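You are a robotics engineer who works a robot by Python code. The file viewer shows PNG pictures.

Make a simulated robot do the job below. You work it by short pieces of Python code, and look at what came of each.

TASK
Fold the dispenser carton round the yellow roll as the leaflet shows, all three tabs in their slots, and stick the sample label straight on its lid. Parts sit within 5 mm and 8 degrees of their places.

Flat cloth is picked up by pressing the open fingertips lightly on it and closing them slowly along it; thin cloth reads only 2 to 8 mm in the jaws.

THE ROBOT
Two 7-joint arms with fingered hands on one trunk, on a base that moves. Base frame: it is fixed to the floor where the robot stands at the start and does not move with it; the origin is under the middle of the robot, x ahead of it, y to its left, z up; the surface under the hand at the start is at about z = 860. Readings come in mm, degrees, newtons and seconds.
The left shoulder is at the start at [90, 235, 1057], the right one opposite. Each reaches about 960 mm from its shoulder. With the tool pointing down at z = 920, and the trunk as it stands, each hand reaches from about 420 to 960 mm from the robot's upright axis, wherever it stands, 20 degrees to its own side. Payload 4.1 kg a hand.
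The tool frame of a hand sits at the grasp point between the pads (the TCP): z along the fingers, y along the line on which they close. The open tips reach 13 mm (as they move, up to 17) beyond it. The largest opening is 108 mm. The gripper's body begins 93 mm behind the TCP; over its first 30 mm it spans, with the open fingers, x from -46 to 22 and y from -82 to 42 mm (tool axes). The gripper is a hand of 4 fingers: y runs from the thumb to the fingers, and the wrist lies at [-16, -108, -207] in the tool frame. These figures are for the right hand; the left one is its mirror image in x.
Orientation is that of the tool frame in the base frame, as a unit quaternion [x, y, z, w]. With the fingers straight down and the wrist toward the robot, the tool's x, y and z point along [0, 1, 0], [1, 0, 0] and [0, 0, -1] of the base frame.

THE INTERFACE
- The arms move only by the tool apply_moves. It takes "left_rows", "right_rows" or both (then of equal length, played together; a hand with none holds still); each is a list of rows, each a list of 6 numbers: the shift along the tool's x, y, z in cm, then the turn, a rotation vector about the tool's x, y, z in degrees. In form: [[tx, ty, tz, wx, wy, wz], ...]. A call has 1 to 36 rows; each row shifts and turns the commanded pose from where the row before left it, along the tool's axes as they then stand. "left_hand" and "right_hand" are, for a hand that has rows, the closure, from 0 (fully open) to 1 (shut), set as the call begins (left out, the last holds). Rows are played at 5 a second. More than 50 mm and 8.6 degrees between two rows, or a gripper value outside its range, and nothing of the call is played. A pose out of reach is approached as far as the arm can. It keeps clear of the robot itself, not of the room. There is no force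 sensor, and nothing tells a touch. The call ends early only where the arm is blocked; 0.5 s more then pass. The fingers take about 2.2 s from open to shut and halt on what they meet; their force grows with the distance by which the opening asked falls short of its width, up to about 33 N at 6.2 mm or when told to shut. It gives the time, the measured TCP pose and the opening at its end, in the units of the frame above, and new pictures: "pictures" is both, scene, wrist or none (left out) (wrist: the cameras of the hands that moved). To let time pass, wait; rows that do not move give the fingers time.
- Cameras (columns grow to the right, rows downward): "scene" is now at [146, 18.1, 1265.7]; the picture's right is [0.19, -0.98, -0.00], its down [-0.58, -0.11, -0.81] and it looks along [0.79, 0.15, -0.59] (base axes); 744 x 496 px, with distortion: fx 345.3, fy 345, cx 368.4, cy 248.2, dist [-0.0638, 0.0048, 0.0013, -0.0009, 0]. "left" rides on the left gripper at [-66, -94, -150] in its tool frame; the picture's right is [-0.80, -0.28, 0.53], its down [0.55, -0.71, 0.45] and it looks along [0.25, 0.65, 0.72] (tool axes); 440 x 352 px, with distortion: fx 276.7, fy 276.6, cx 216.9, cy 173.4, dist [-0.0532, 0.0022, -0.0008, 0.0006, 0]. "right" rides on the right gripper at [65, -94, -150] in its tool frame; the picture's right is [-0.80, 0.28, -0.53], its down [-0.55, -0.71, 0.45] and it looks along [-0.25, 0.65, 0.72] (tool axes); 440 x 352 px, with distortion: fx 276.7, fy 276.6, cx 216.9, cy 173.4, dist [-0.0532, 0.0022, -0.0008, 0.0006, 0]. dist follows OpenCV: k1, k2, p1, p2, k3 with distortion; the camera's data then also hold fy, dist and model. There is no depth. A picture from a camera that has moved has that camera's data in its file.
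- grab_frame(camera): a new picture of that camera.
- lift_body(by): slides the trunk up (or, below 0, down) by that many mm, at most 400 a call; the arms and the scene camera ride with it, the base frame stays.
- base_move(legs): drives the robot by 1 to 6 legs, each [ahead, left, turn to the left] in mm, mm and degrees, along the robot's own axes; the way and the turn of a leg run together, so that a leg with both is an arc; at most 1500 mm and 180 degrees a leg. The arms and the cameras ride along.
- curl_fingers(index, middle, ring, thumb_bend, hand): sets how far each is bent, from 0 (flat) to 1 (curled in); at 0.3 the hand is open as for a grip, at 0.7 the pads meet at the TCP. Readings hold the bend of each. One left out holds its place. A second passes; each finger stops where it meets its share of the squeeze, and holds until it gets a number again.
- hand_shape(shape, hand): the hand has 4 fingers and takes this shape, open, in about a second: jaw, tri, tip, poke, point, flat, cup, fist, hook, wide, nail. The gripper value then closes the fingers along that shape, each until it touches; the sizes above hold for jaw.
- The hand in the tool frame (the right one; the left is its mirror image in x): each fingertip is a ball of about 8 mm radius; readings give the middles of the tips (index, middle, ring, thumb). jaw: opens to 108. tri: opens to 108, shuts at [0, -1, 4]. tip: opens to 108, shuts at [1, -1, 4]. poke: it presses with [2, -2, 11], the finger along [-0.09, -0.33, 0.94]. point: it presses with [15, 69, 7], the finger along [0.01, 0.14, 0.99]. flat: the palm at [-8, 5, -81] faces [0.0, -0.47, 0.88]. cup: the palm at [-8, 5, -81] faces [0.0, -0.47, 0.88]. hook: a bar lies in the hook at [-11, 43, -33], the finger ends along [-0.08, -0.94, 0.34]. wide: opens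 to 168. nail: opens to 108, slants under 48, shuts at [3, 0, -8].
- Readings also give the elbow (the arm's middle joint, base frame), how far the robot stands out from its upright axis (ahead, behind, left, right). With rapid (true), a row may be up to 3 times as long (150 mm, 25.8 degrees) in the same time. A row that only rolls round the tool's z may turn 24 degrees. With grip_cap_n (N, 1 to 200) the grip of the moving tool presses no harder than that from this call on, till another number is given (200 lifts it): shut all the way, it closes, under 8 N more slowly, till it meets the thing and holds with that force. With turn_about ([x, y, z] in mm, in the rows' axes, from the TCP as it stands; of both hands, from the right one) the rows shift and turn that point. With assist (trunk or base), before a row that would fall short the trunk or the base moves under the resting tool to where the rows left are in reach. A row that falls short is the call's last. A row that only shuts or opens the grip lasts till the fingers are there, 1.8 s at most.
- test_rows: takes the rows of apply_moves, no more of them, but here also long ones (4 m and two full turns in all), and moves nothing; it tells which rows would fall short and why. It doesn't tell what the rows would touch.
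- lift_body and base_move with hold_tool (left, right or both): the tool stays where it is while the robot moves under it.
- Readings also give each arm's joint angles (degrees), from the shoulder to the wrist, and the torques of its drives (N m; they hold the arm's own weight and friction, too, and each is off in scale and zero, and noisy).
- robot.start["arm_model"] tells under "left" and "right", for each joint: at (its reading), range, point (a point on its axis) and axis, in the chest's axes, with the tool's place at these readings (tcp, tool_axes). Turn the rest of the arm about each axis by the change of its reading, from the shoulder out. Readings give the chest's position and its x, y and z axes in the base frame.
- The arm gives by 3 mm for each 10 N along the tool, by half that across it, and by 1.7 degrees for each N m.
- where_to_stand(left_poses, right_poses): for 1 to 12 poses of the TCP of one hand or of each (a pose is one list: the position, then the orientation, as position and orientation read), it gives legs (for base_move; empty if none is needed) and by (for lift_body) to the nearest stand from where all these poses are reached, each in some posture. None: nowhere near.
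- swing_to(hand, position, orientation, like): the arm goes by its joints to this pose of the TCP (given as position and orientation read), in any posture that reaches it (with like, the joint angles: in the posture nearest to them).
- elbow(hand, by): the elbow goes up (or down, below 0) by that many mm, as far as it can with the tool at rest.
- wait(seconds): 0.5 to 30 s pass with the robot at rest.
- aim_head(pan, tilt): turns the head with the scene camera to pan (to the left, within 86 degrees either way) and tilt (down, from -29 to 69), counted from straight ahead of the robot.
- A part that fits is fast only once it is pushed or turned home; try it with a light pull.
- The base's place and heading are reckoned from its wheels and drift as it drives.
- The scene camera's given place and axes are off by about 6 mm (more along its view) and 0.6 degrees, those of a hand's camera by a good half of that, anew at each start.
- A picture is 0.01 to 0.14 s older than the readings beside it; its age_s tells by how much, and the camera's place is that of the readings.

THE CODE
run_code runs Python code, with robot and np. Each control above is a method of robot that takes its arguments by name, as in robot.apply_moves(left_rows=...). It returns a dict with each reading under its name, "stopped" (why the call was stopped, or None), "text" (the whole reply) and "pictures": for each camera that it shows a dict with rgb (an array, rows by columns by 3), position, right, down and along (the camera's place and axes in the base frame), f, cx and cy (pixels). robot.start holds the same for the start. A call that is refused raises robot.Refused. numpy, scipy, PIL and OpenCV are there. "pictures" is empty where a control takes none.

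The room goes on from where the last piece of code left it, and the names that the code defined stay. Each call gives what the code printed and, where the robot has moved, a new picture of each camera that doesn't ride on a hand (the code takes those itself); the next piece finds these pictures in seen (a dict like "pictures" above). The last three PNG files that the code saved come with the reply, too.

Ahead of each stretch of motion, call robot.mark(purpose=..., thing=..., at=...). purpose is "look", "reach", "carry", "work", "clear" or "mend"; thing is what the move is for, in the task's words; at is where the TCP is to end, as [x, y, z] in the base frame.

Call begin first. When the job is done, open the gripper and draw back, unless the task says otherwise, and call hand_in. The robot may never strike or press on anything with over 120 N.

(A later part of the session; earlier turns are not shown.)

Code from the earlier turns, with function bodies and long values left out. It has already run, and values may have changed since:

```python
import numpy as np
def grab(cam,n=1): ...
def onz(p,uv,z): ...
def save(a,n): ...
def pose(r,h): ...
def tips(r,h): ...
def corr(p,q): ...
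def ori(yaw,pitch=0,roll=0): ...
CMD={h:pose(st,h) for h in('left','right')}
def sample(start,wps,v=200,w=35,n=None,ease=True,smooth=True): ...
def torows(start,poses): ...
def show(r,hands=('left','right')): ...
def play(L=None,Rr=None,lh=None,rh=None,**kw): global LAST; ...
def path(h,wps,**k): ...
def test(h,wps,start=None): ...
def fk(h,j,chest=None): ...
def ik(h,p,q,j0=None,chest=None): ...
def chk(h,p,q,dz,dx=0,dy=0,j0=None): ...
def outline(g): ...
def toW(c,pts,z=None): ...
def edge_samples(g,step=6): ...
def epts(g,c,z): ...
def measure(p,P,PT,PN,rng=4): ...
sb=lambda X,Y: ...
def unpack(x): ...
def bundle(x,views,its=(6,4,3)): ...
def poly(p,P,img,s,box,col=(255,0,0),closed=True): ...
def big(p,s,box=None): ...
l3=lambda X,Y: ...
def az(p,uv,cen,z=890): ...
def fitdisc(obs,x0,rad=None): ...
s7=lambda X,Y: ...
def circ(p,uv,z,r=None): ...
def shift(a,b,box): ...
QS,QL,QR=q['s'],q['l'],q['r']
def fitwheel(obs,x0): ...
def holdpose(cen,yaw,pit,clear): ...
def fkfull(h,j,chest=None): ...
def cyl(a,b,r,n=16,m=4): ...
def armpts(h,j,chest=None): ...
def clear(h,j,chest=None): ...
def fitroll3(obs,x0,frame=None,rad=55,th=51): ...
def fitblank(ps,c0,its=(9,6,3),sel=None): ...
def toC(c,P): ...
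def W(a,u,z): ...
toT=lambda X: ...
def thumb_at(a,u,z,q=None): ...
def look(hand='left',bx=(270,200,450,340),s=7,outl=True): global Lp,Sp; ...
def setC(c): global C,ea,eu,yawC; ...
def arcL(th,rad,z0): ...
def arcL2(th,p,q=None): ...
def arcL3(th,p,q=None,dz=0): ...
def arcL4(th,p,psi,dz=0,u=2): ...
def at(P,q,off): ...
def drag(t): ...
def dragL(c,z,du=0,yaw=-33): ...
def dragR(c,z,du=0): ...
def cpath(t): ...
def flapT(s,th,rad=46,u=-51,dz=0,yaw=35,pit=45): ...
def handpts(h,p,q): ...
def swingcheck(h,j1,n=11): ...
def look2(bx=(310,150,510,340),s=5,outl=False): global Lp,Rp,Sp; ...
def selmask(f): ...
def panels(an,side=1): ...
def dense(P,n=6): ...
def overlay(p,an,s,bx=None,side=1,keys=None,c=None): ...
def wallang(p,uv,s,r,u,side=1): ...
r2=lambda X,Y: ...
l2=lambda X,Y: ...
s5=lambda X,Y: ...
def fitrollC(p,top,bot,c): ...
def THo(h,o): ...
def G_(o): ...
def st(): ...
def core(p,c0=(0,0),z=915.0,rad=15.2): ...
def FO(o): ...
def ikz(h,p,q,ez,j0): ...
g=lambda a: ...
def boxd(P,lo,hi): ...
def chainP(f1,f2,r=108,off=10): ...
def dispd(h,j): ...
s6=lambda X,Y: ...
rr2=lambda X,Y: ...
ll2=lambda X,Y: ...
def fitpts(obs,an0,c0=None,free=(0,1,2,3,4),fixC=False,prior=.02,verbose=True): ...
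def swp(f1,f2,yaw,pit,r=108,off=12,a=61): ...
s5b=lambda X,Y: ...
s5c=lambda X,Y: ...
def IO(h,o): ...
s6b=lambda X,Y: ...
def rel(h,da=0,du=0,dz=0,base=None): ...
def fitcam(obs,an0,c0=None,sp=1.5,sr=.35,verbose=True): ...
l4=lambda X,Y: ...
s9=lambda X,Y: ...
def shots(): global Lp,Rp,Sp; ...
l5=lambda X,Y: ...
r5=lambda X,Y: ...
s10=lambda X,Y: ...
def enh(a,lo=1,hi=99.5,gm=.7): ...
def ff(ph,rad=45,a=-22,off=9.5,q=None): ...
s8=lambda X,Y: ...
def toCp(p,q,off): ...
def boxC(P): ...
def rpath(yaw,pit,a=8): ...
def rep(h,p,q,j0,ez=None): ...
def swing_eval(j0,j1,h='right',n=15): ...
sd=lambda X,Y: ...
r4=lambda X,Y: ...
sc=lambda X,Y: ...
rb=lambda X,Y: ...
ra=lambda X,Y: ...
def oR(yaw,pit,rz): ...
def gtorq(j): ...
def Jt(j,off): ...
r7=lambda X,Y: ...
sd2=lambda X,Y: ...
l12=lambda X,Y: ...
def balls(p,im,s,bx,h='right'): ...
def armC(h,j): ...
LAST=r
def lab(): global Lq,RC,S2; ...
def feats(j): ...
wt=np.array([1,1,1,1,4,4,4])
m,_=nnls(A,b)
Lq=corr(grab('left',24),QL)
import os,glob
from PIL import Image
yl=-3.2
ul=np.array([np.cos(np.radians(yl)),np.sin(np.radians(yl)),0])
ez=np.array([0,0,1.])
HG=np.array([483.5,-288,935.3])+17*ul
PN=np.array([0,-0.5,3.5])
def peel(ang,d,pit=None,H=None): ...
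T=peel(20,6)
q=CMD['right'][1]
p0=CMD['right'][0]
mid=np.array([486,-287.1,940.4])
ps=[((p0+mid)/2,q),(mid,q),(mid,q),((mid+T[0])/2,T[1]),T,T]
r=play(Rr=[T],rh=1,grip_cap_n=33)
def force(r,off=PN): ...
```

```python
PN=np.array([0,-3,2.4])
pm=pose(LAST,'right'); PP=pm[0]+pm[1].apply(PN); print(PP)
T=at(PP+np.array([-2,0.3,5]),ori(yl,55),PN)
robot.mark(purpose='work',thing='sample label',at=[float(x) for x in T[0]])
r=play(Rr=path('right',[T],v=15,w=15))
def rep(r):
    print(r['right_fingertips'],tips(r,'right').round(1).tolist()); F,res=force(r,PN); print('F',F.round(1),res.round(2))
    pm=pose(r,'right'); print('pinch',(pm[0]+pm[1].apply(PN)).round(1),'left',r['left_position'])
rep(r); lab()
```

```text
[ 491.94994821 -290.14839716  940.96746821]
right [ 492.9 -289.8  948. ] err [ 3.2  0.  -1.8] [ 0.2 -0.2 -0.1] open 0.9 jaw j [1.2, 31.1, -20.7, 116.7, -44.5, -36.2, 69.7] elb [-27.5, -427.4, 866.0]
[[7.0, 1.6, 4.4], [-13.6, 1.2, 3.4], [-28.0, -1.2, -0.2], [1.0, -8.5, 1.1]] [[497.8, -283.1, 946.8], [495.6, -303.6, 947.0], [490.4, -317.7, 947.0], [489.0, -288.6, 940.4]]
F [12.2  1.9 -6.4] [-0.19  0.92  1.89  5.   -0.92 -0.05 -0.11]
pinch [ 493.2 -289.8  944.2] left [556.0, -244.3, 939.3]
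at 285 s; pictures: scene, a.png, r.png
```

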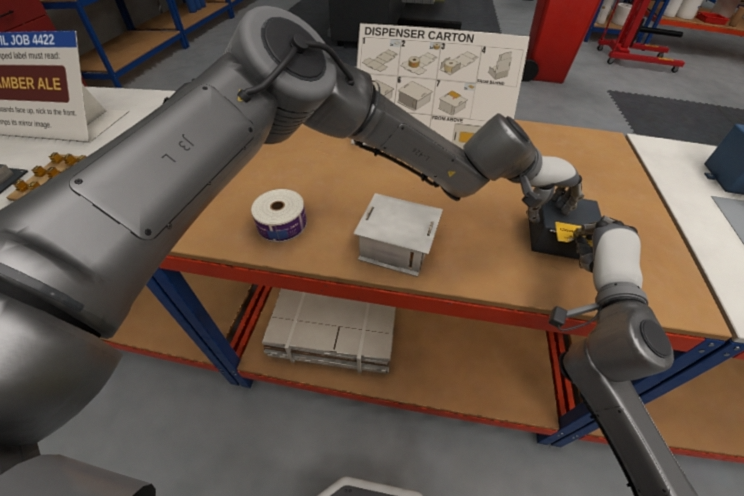

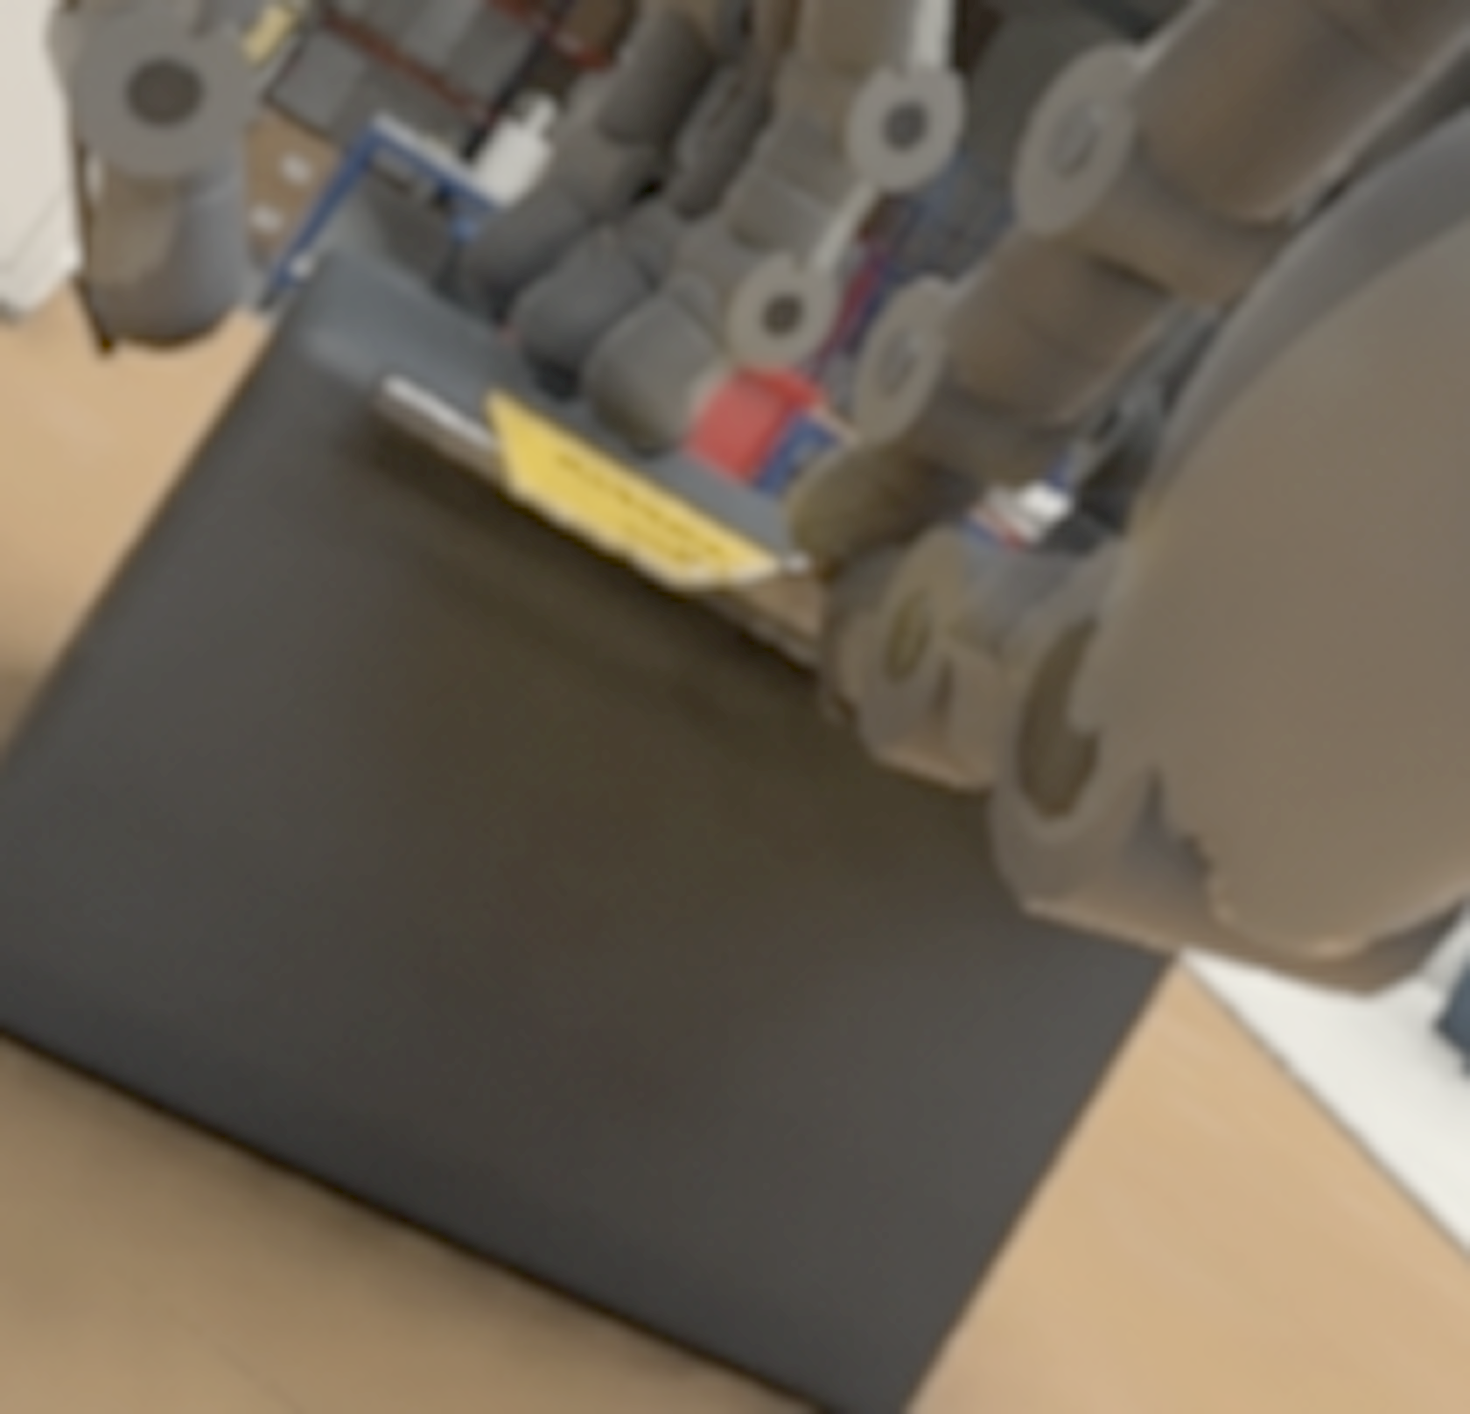

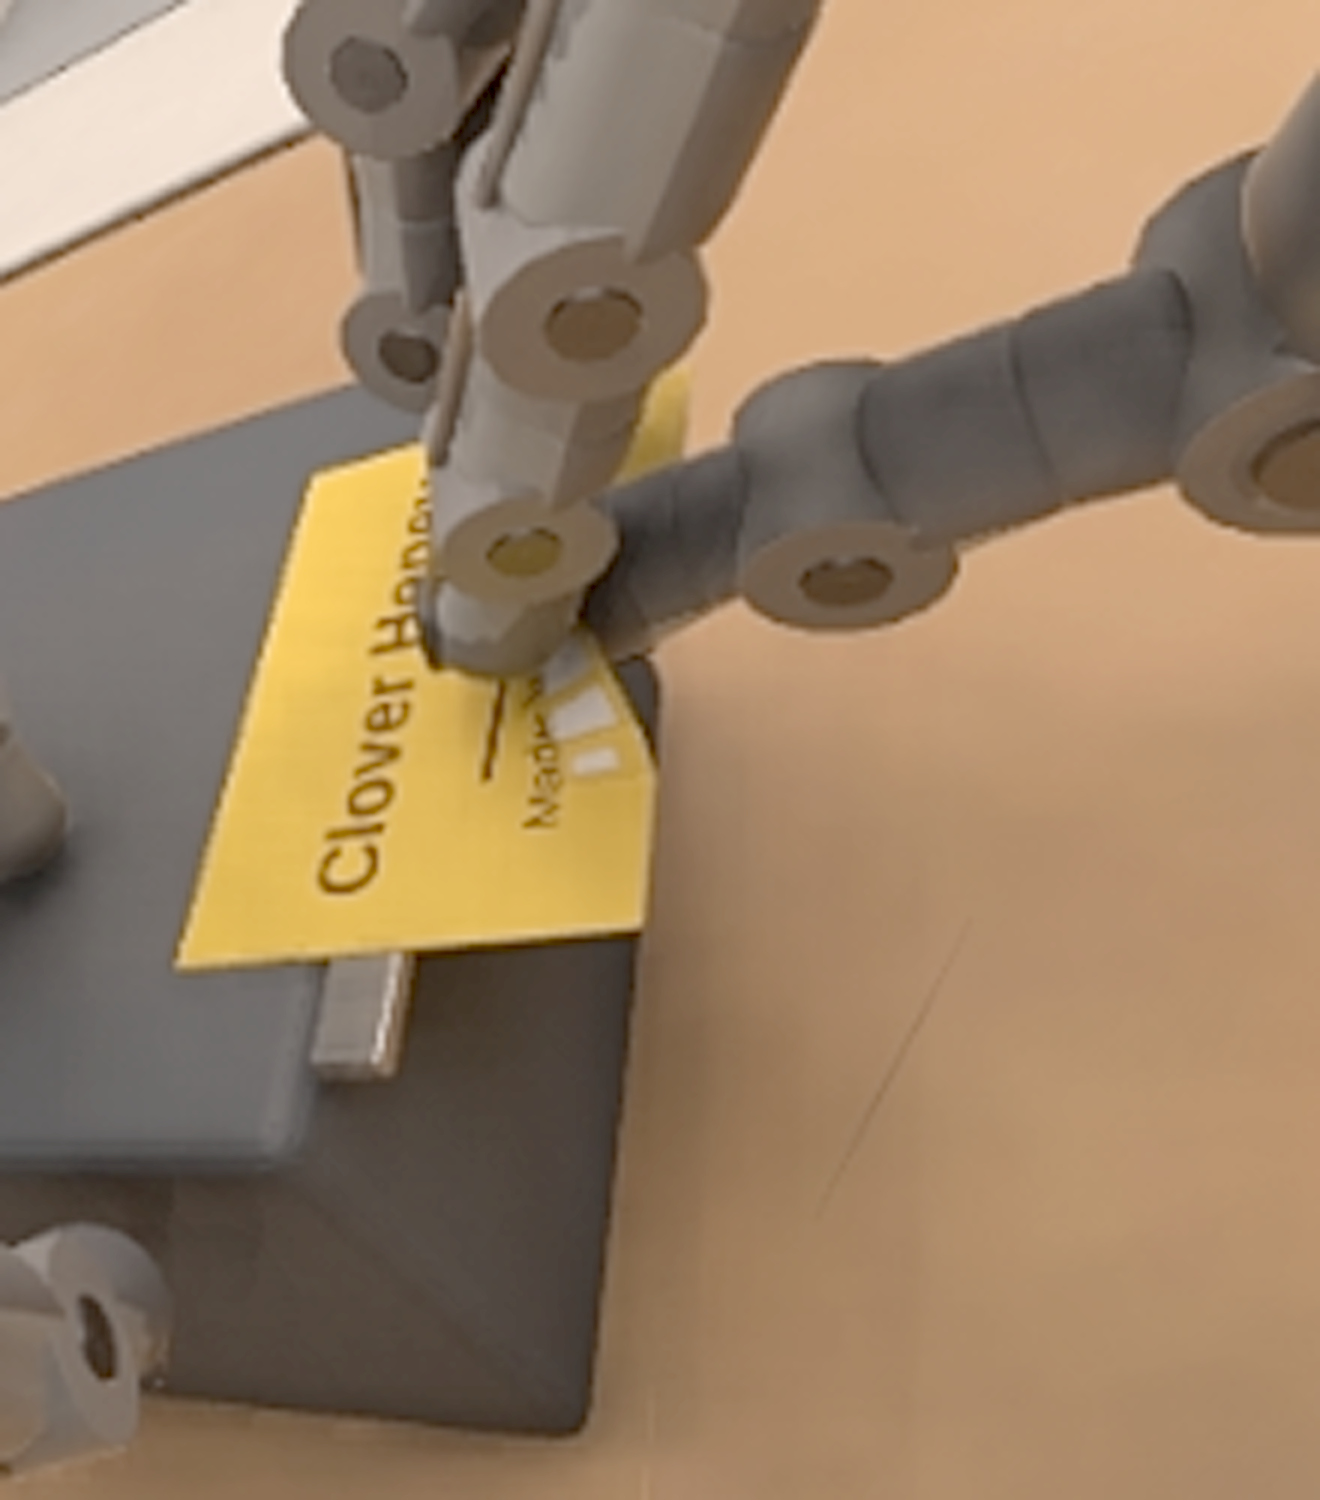

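```python
T=at(np.array([494,-289.3,952]),ori(yl,48),PN)
robot.mark(purpose='work',thing='sample label',at=[float(x) for x in T[0]])
r=play(Rr=path('right',[T],v=10,w=12))
rep(r); lab()
```

```text
right [ 496.5 -289.5  950.6] err [ 2.3 -0.2 -5.2] [-0.   0.3 -0.5] open 0.1 jaw j [5.5, 37.0, -25.0, 121.3, -30.8, -47.9, 63.7] elb [3.3, -456.2, 890.5]
[[8.3, -0.1, 2.7], [-11.3, 1.3, 3.2], [-27.8, 0.5, -0.1], [1.2, -9.8, 0.4]] [[499.0, -281.3, 948.7], [499.0, -301.0, 949.4], [495.0, -317.3, 951.1], [490.3, -287.9, 943.1]]
F [  9.7   1.4 -13.1] [ 4.37  1.39  4.31  7.34 -2.04  0.74 -0.05]
pinch [ 496.3 -289.5  946.8] left [555.5, -245.0, 939.9]
at 287 s; pictures: scene, a.png, r.png
```

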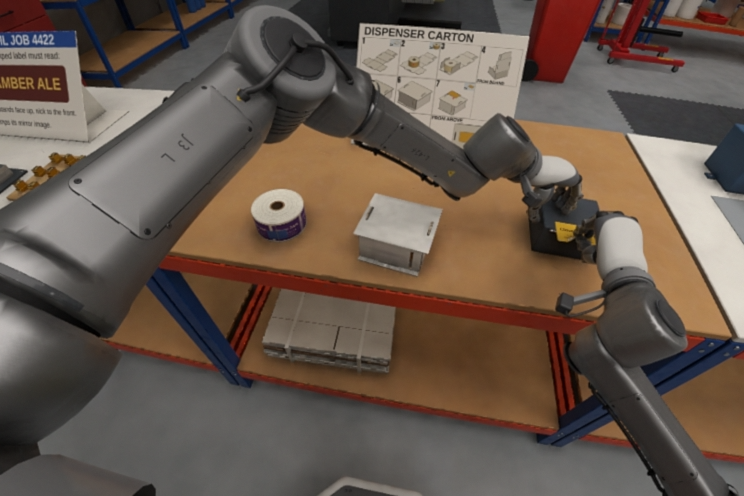

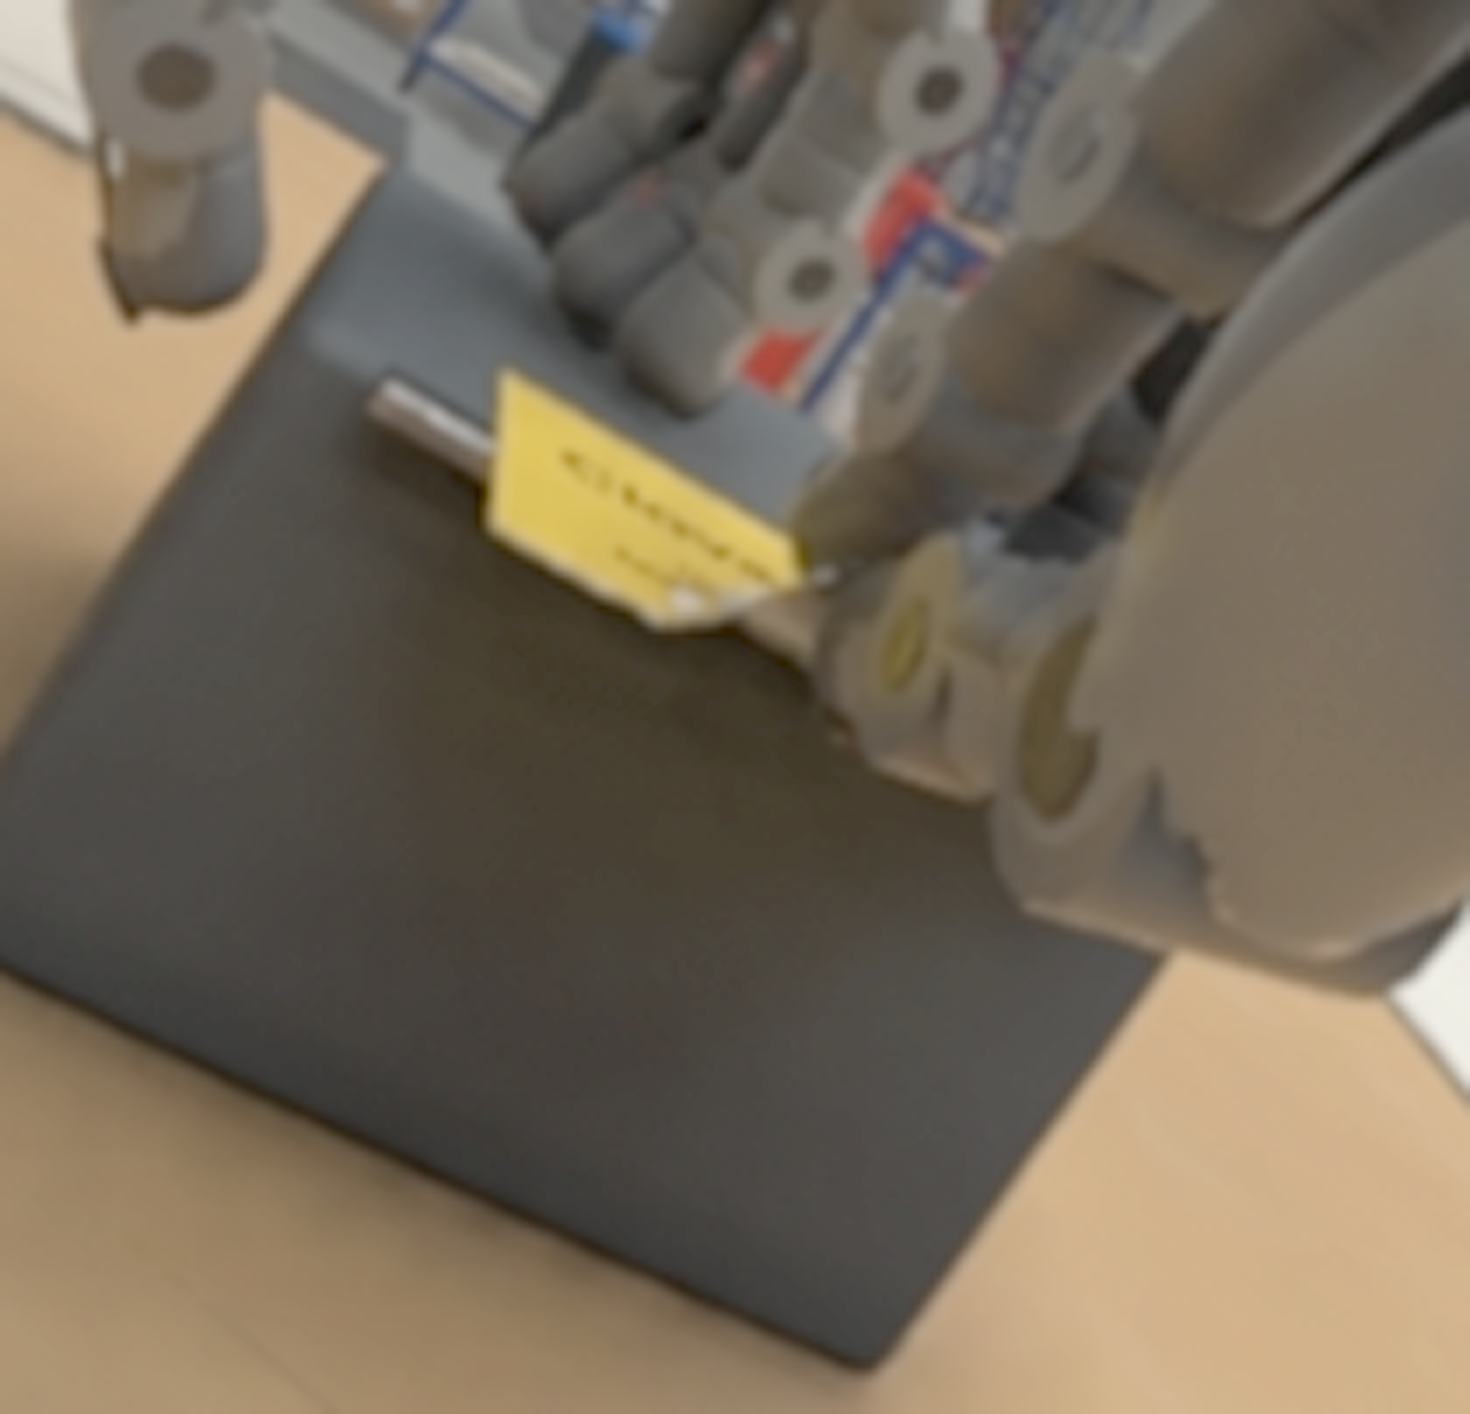

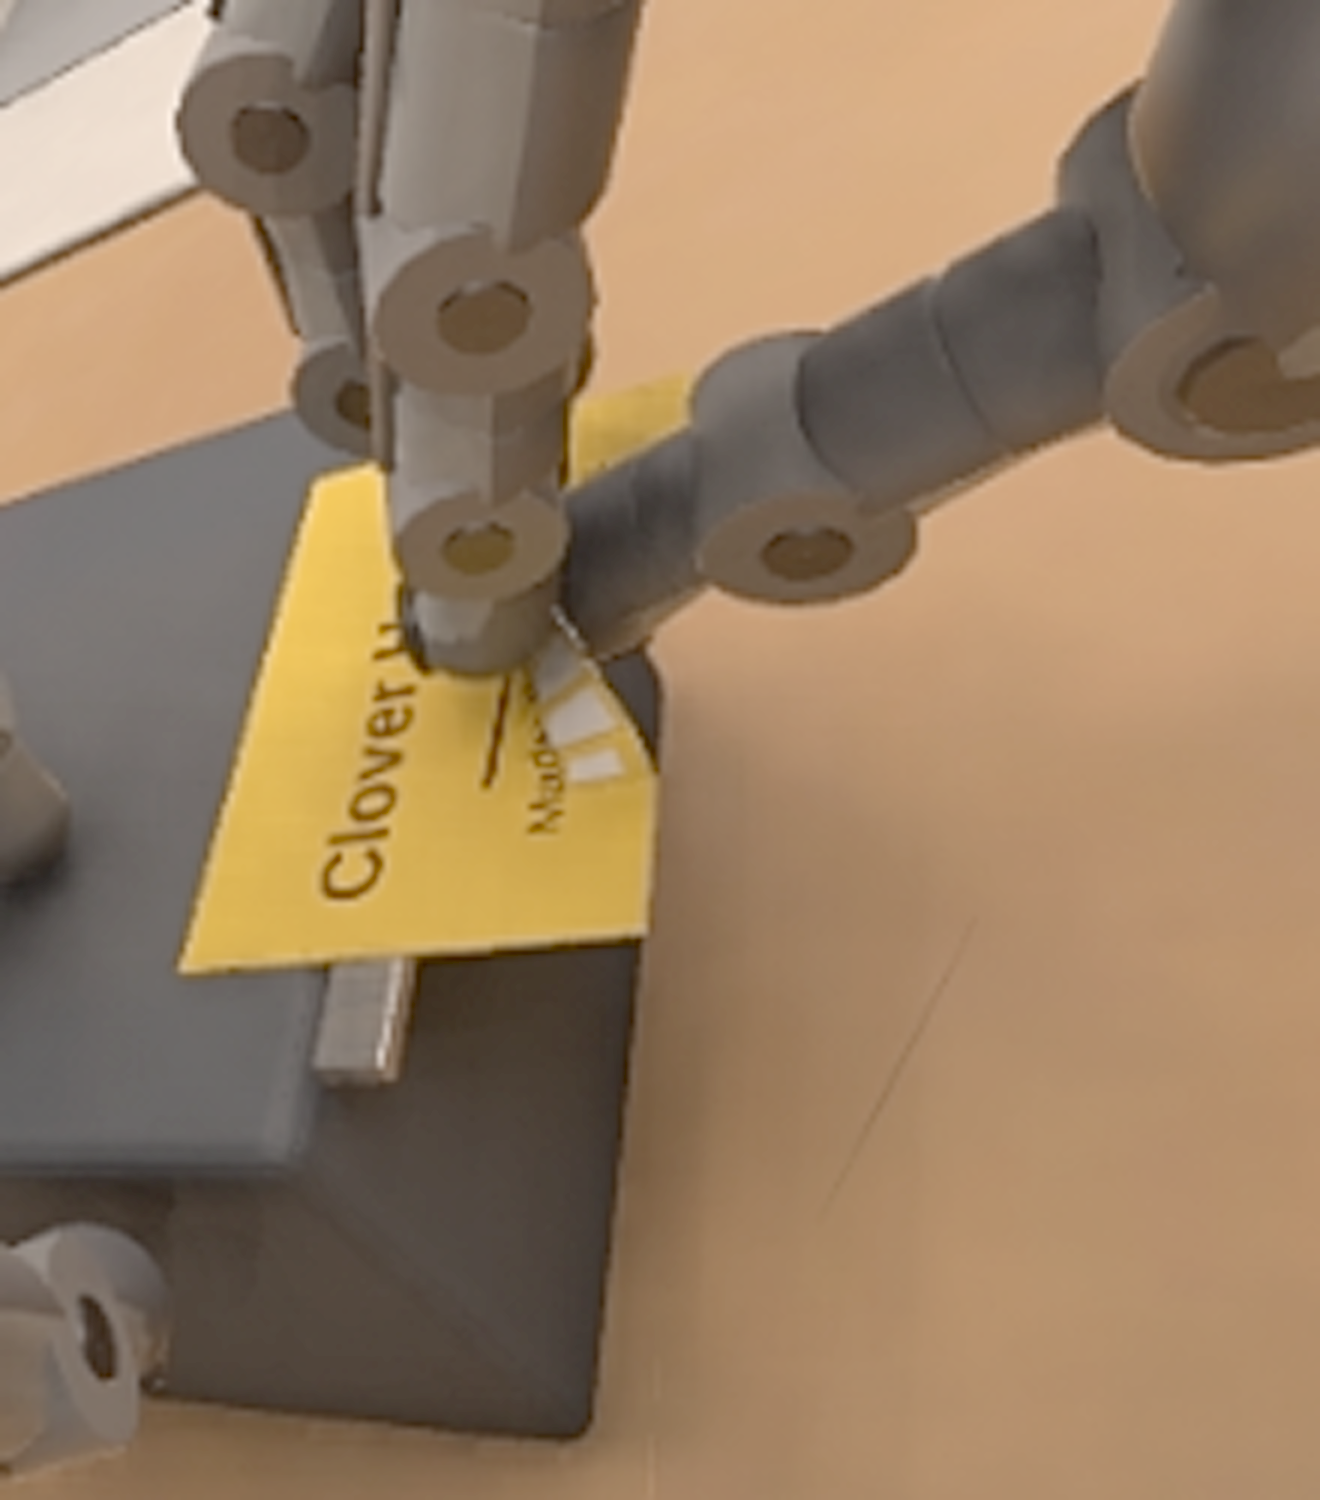

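```python
def r6(x,y): return np.array([x/6+220-.5,y/6+60-.5])
for nm,uv in dict(frontL=(647,932),kink=(656,772),farL=(180,972),farR=(312,485),line=(489,785),w1=(572,782),w1b=(622,776),barc=(393,1070),barb=(320,1075)).items():
    print(nm,np.round(onz(Lq,r6(*uv),935.5),1))
Lq2=corr(grab('left',16),QL)
im=big(Lq2,14,(280,120,360,230)); save(g(im),'l.png')
RC2=corr(grab('right',16),QR); save(g(big(RC2,14,(140,195,240,275))),'r.png')
```

```text
frontL [[ 485.7 -250.1  935.5]]
kink [[ 485.2 -268.1  935.5]]
farL [[ 536.4 -253.4  935.5]]
farR [[ 532.4 -328.8  935.5]]
line [[ 502.4 -270.7  935.5]]
w1 [[ 493.5 -268.9  935.5]]
w1b [[ 488.5 -268.4  935.5]]
barc [[ 509.1 -238.8  935.5]]
barb [[ 516.9 -239.   935.5]]
at 287 s; pictures: l.png, r.png
```

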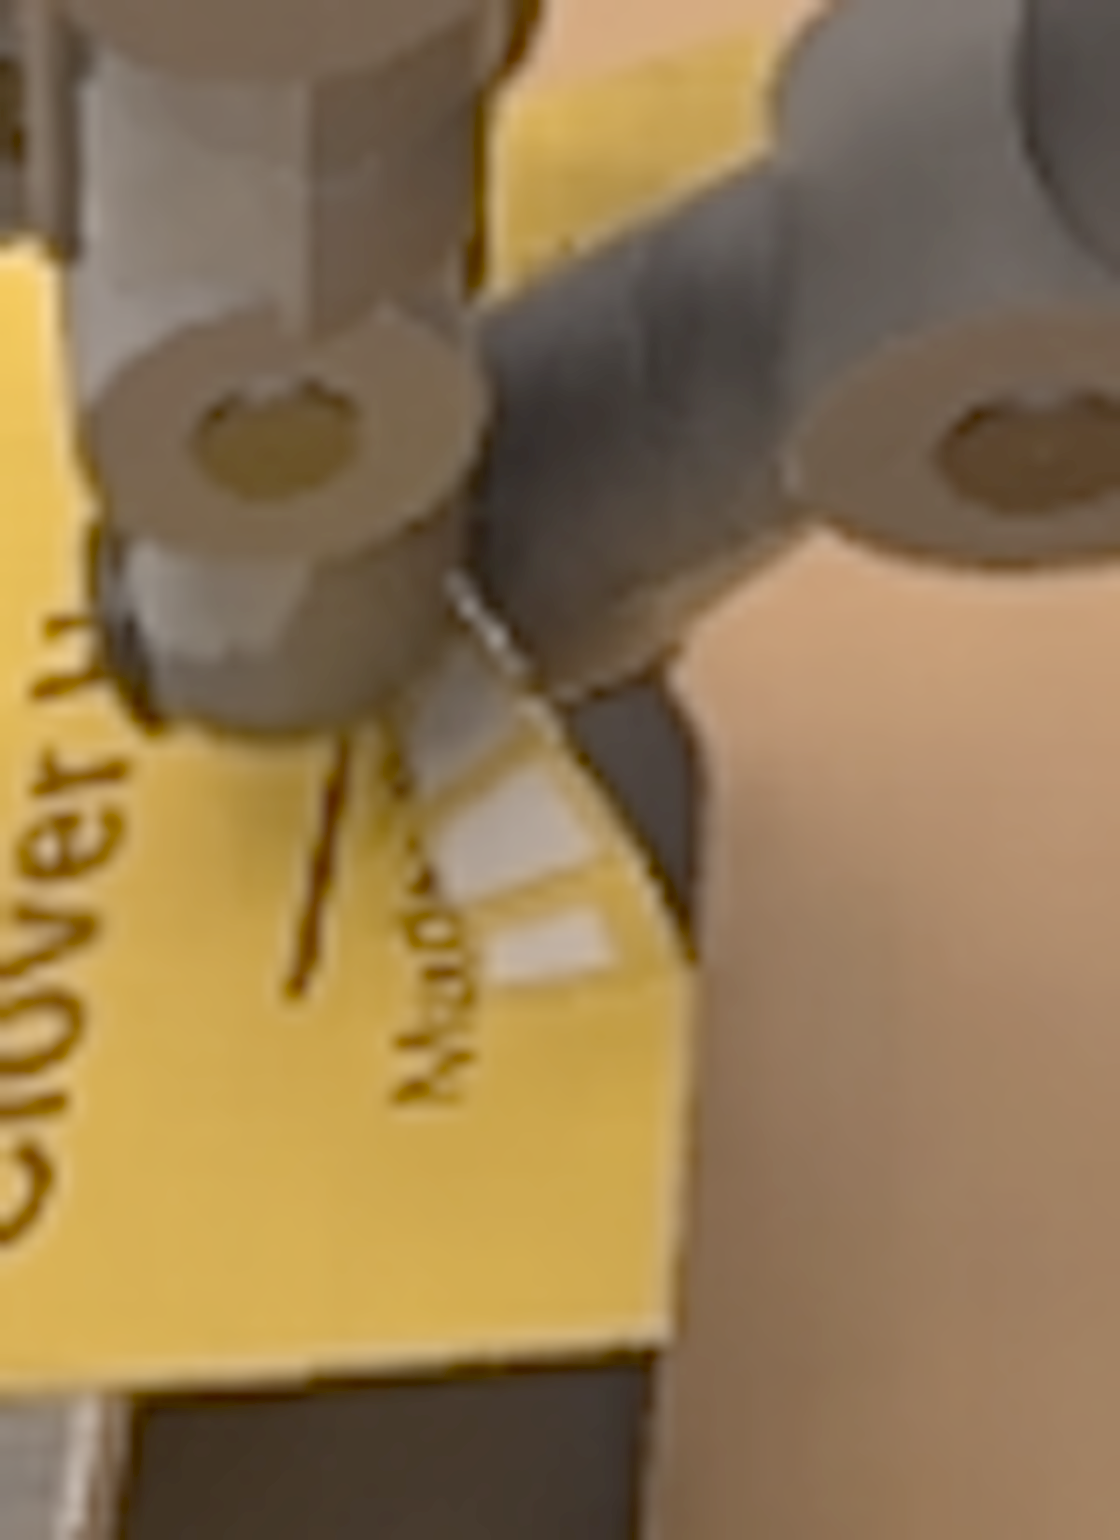

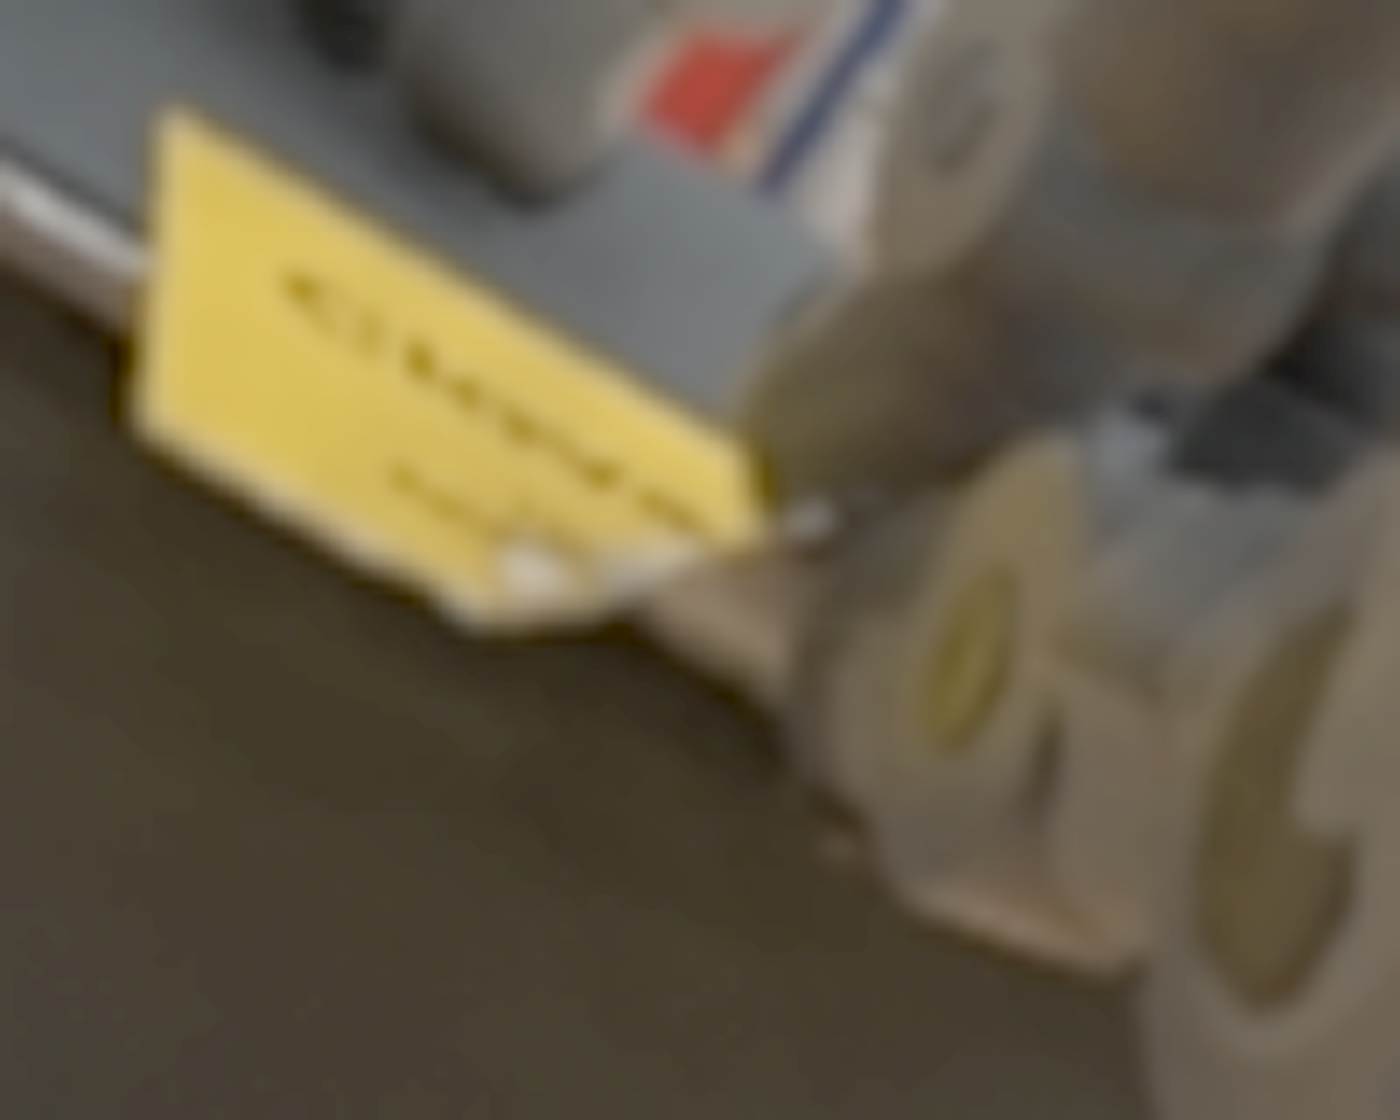

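```python
T=at(np.array([495.5,-289.3,957.5]),ori(yl,46),PN)
robot.mark(purpose='work',thing='sample label',at=[float(x) for x in T[0]])
r=play(Rr=path('right',[T],v=7,w=12))
rep(r); lab()
```

```text
right [ 498.  -289.6  954.6] err [ 2.1 -0.3 -6.7] [ 0.2  0.5 -0.5] open 0.0 jaw j [7.3, 38.4, -25.8, 122.7, -26.7, -51.6, 62.1] elb [11.0, -464.0, 897.1]
[[7.5, -1.9, 3.5], [-11.4, 0.1, 1.5], [-27.8, 0.5, -0.1], [1.6, -12.4, 1.8]] [[499.6, -282.2, 950.8], [498.4, -301.0, 953.6], [496.5, -317.4, 955.0], [490.7, -287.5, 944.5]]
F [  9.3  -0.3 -17.4] [ 7.25  1.71  5.16  9.33 -2.67  1.58  0.16]
pinch [ 497.6 -289.6  950.8] left [555.1, -244.3, 939.9]
at 288 s; pictures: scene, a.png, r.png
```

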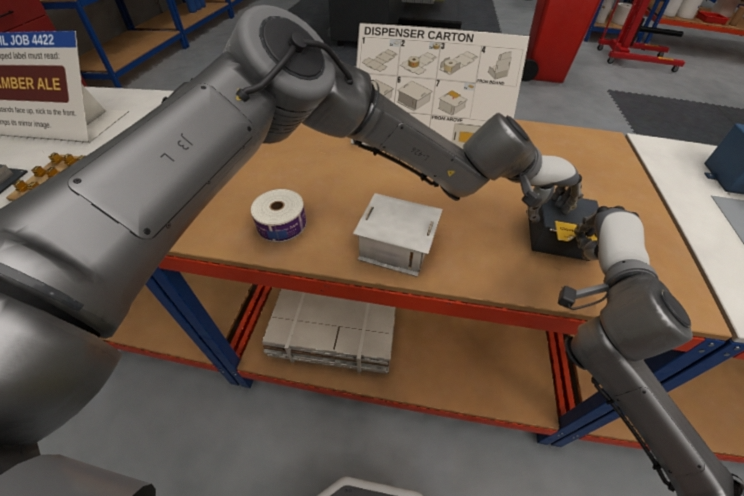

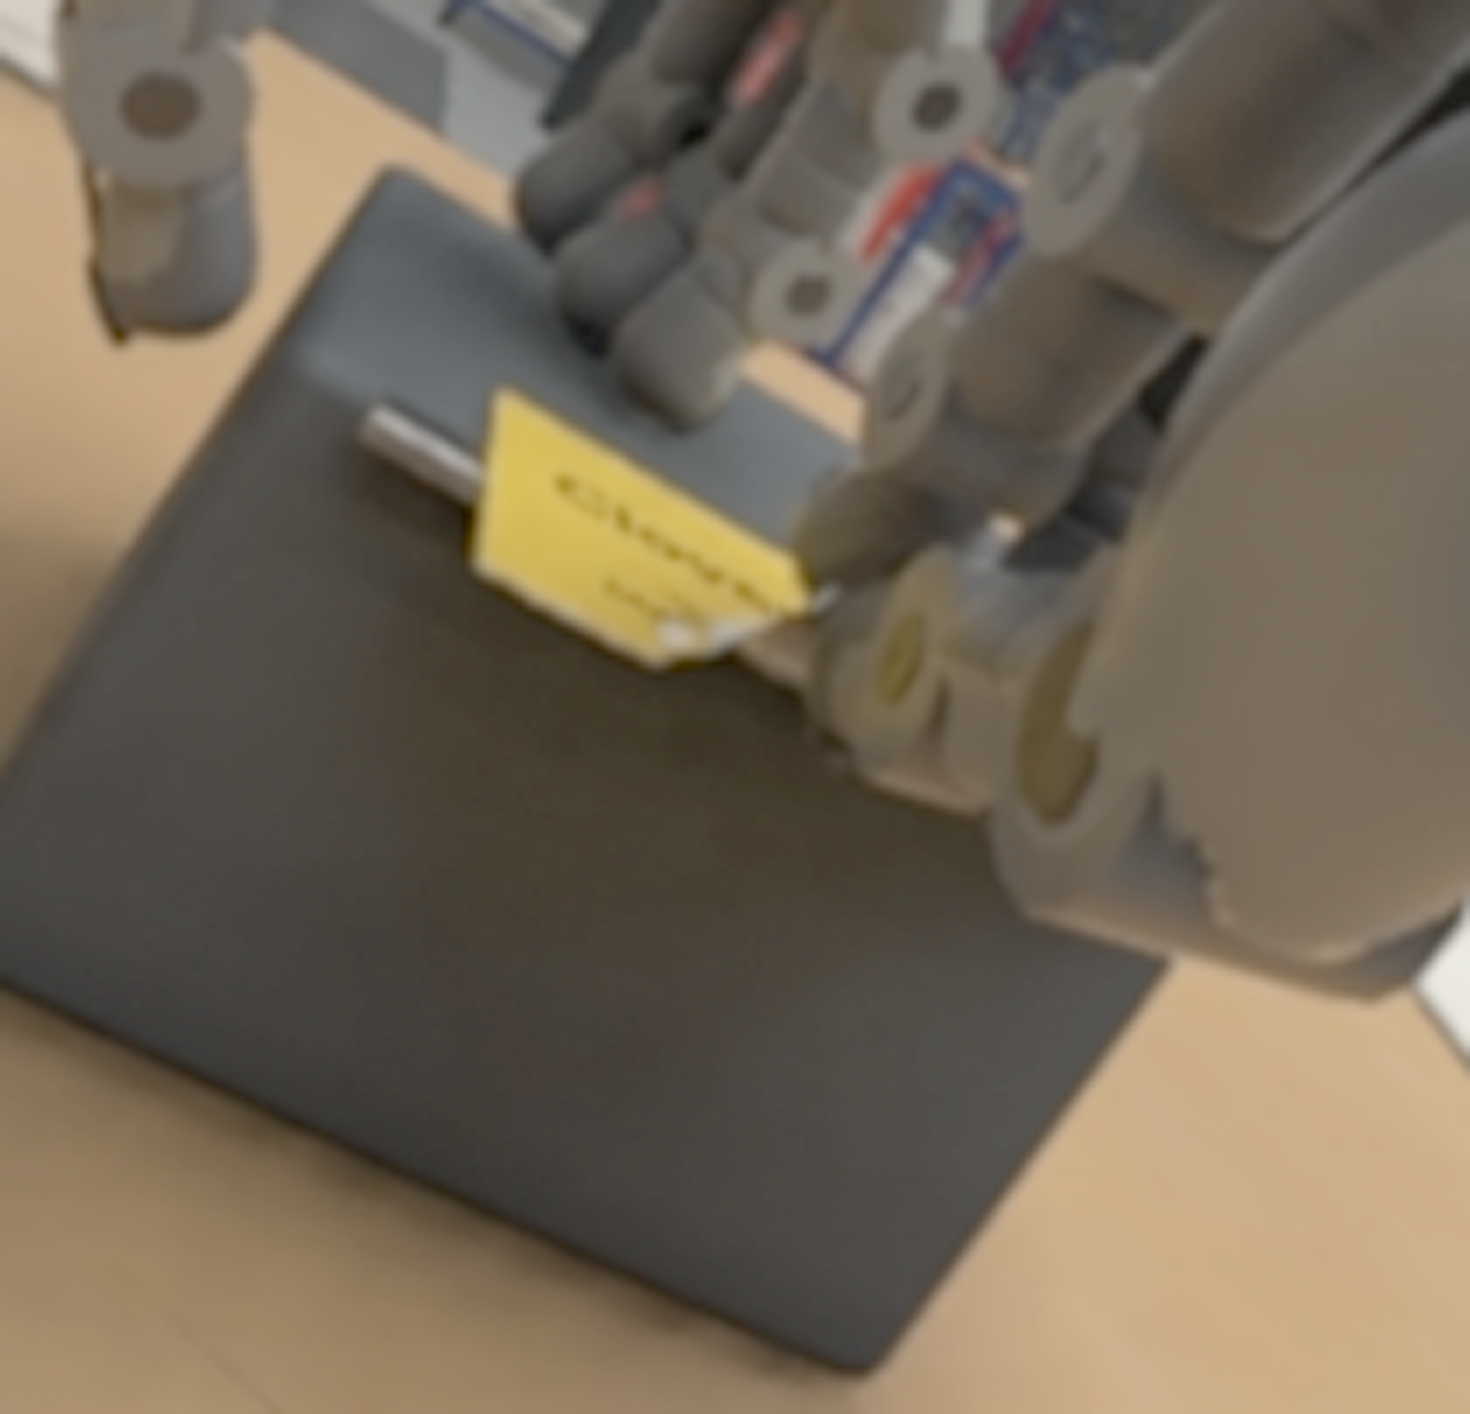

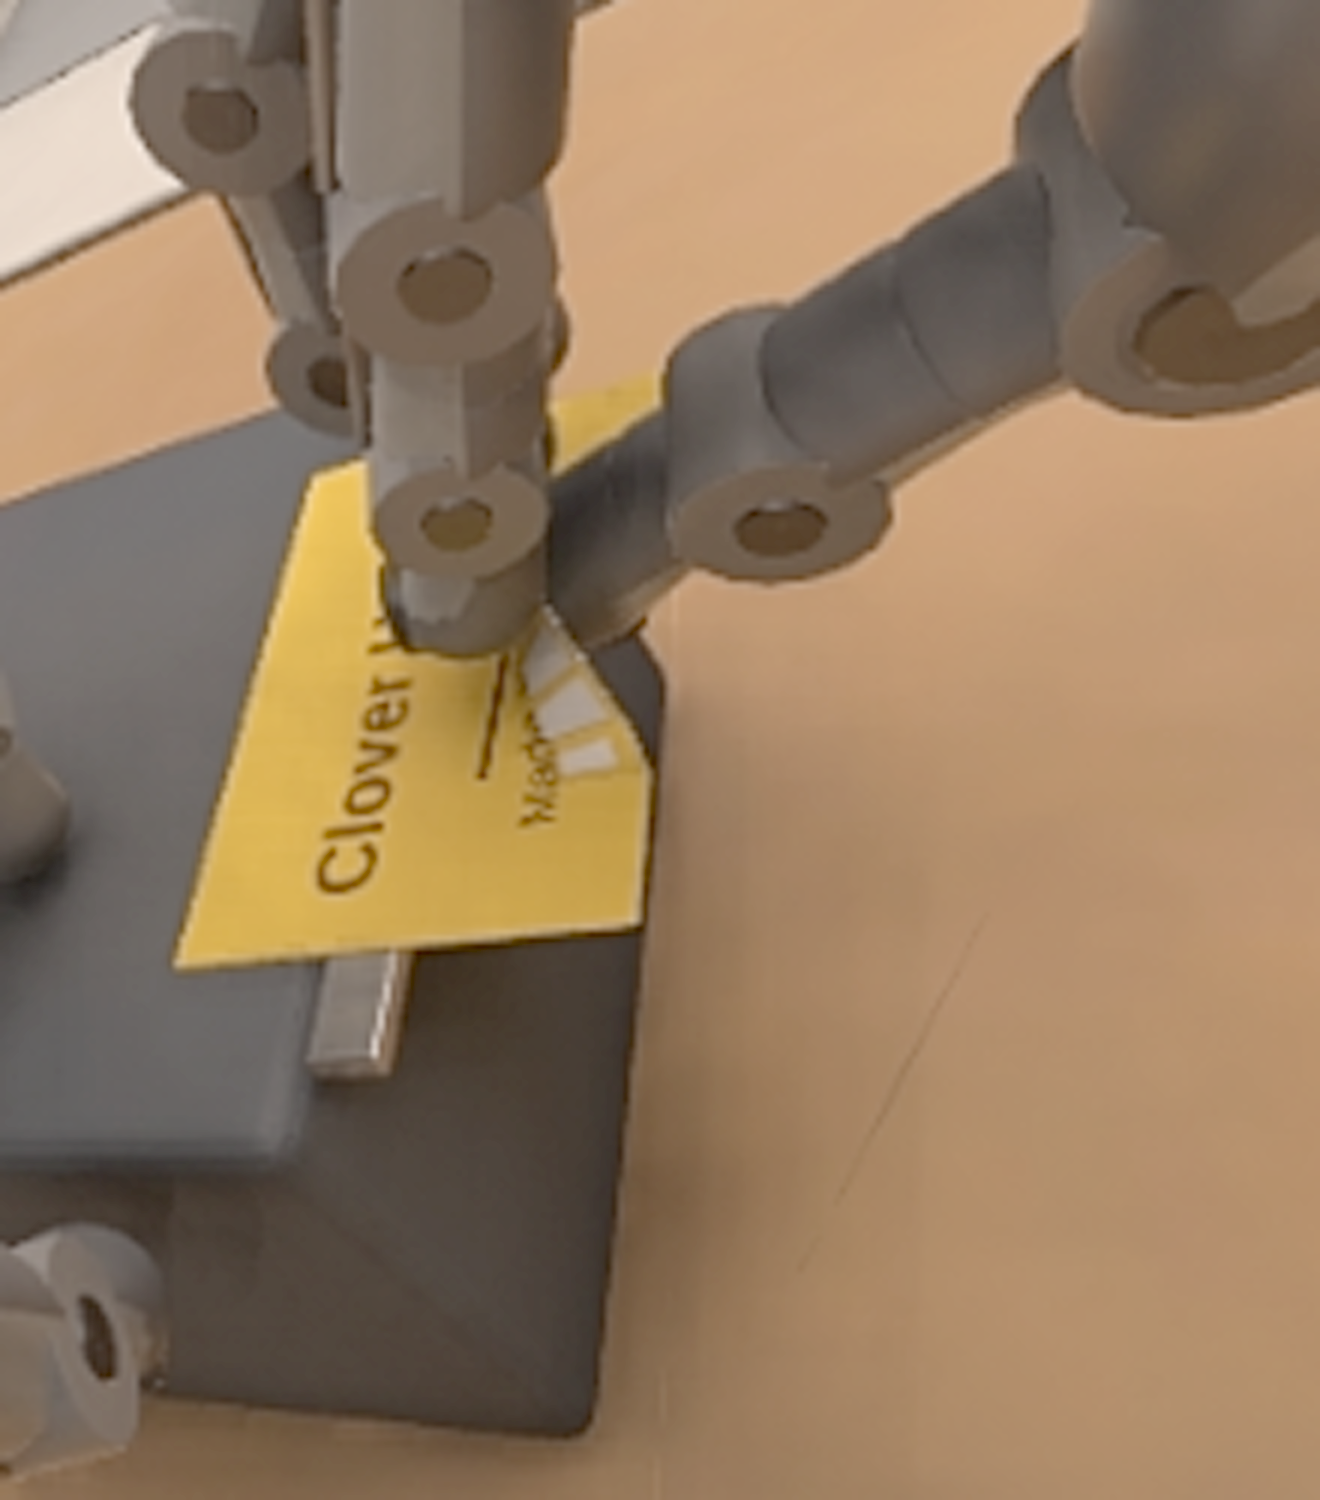

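```python
r=robot.wait(seconds=3); LAST=r
rep(r); lab()
```

```text
[[8.7, -1.6, 2.3], [-10.2, -0.5, 2.0], [-27.8, 0.5, -0.1], [1.6, -12.4, 1.8]] [[499.0, -281.1, 952.1], [498.3, -299.9, 953.0], [496.3, -317.5, 955.2], [490.6, -287.6, 944.7]]
F [  6.7  -1.5 -17.1] [ 7.31 -0.19  5.4   8.55 -2.68  1.9   0.29]
pinch [ 497.5 -289.7  951. ] left [554.9, -244.3, 939.9]
at 291 s; pictures: scene, a.png, r.png
```

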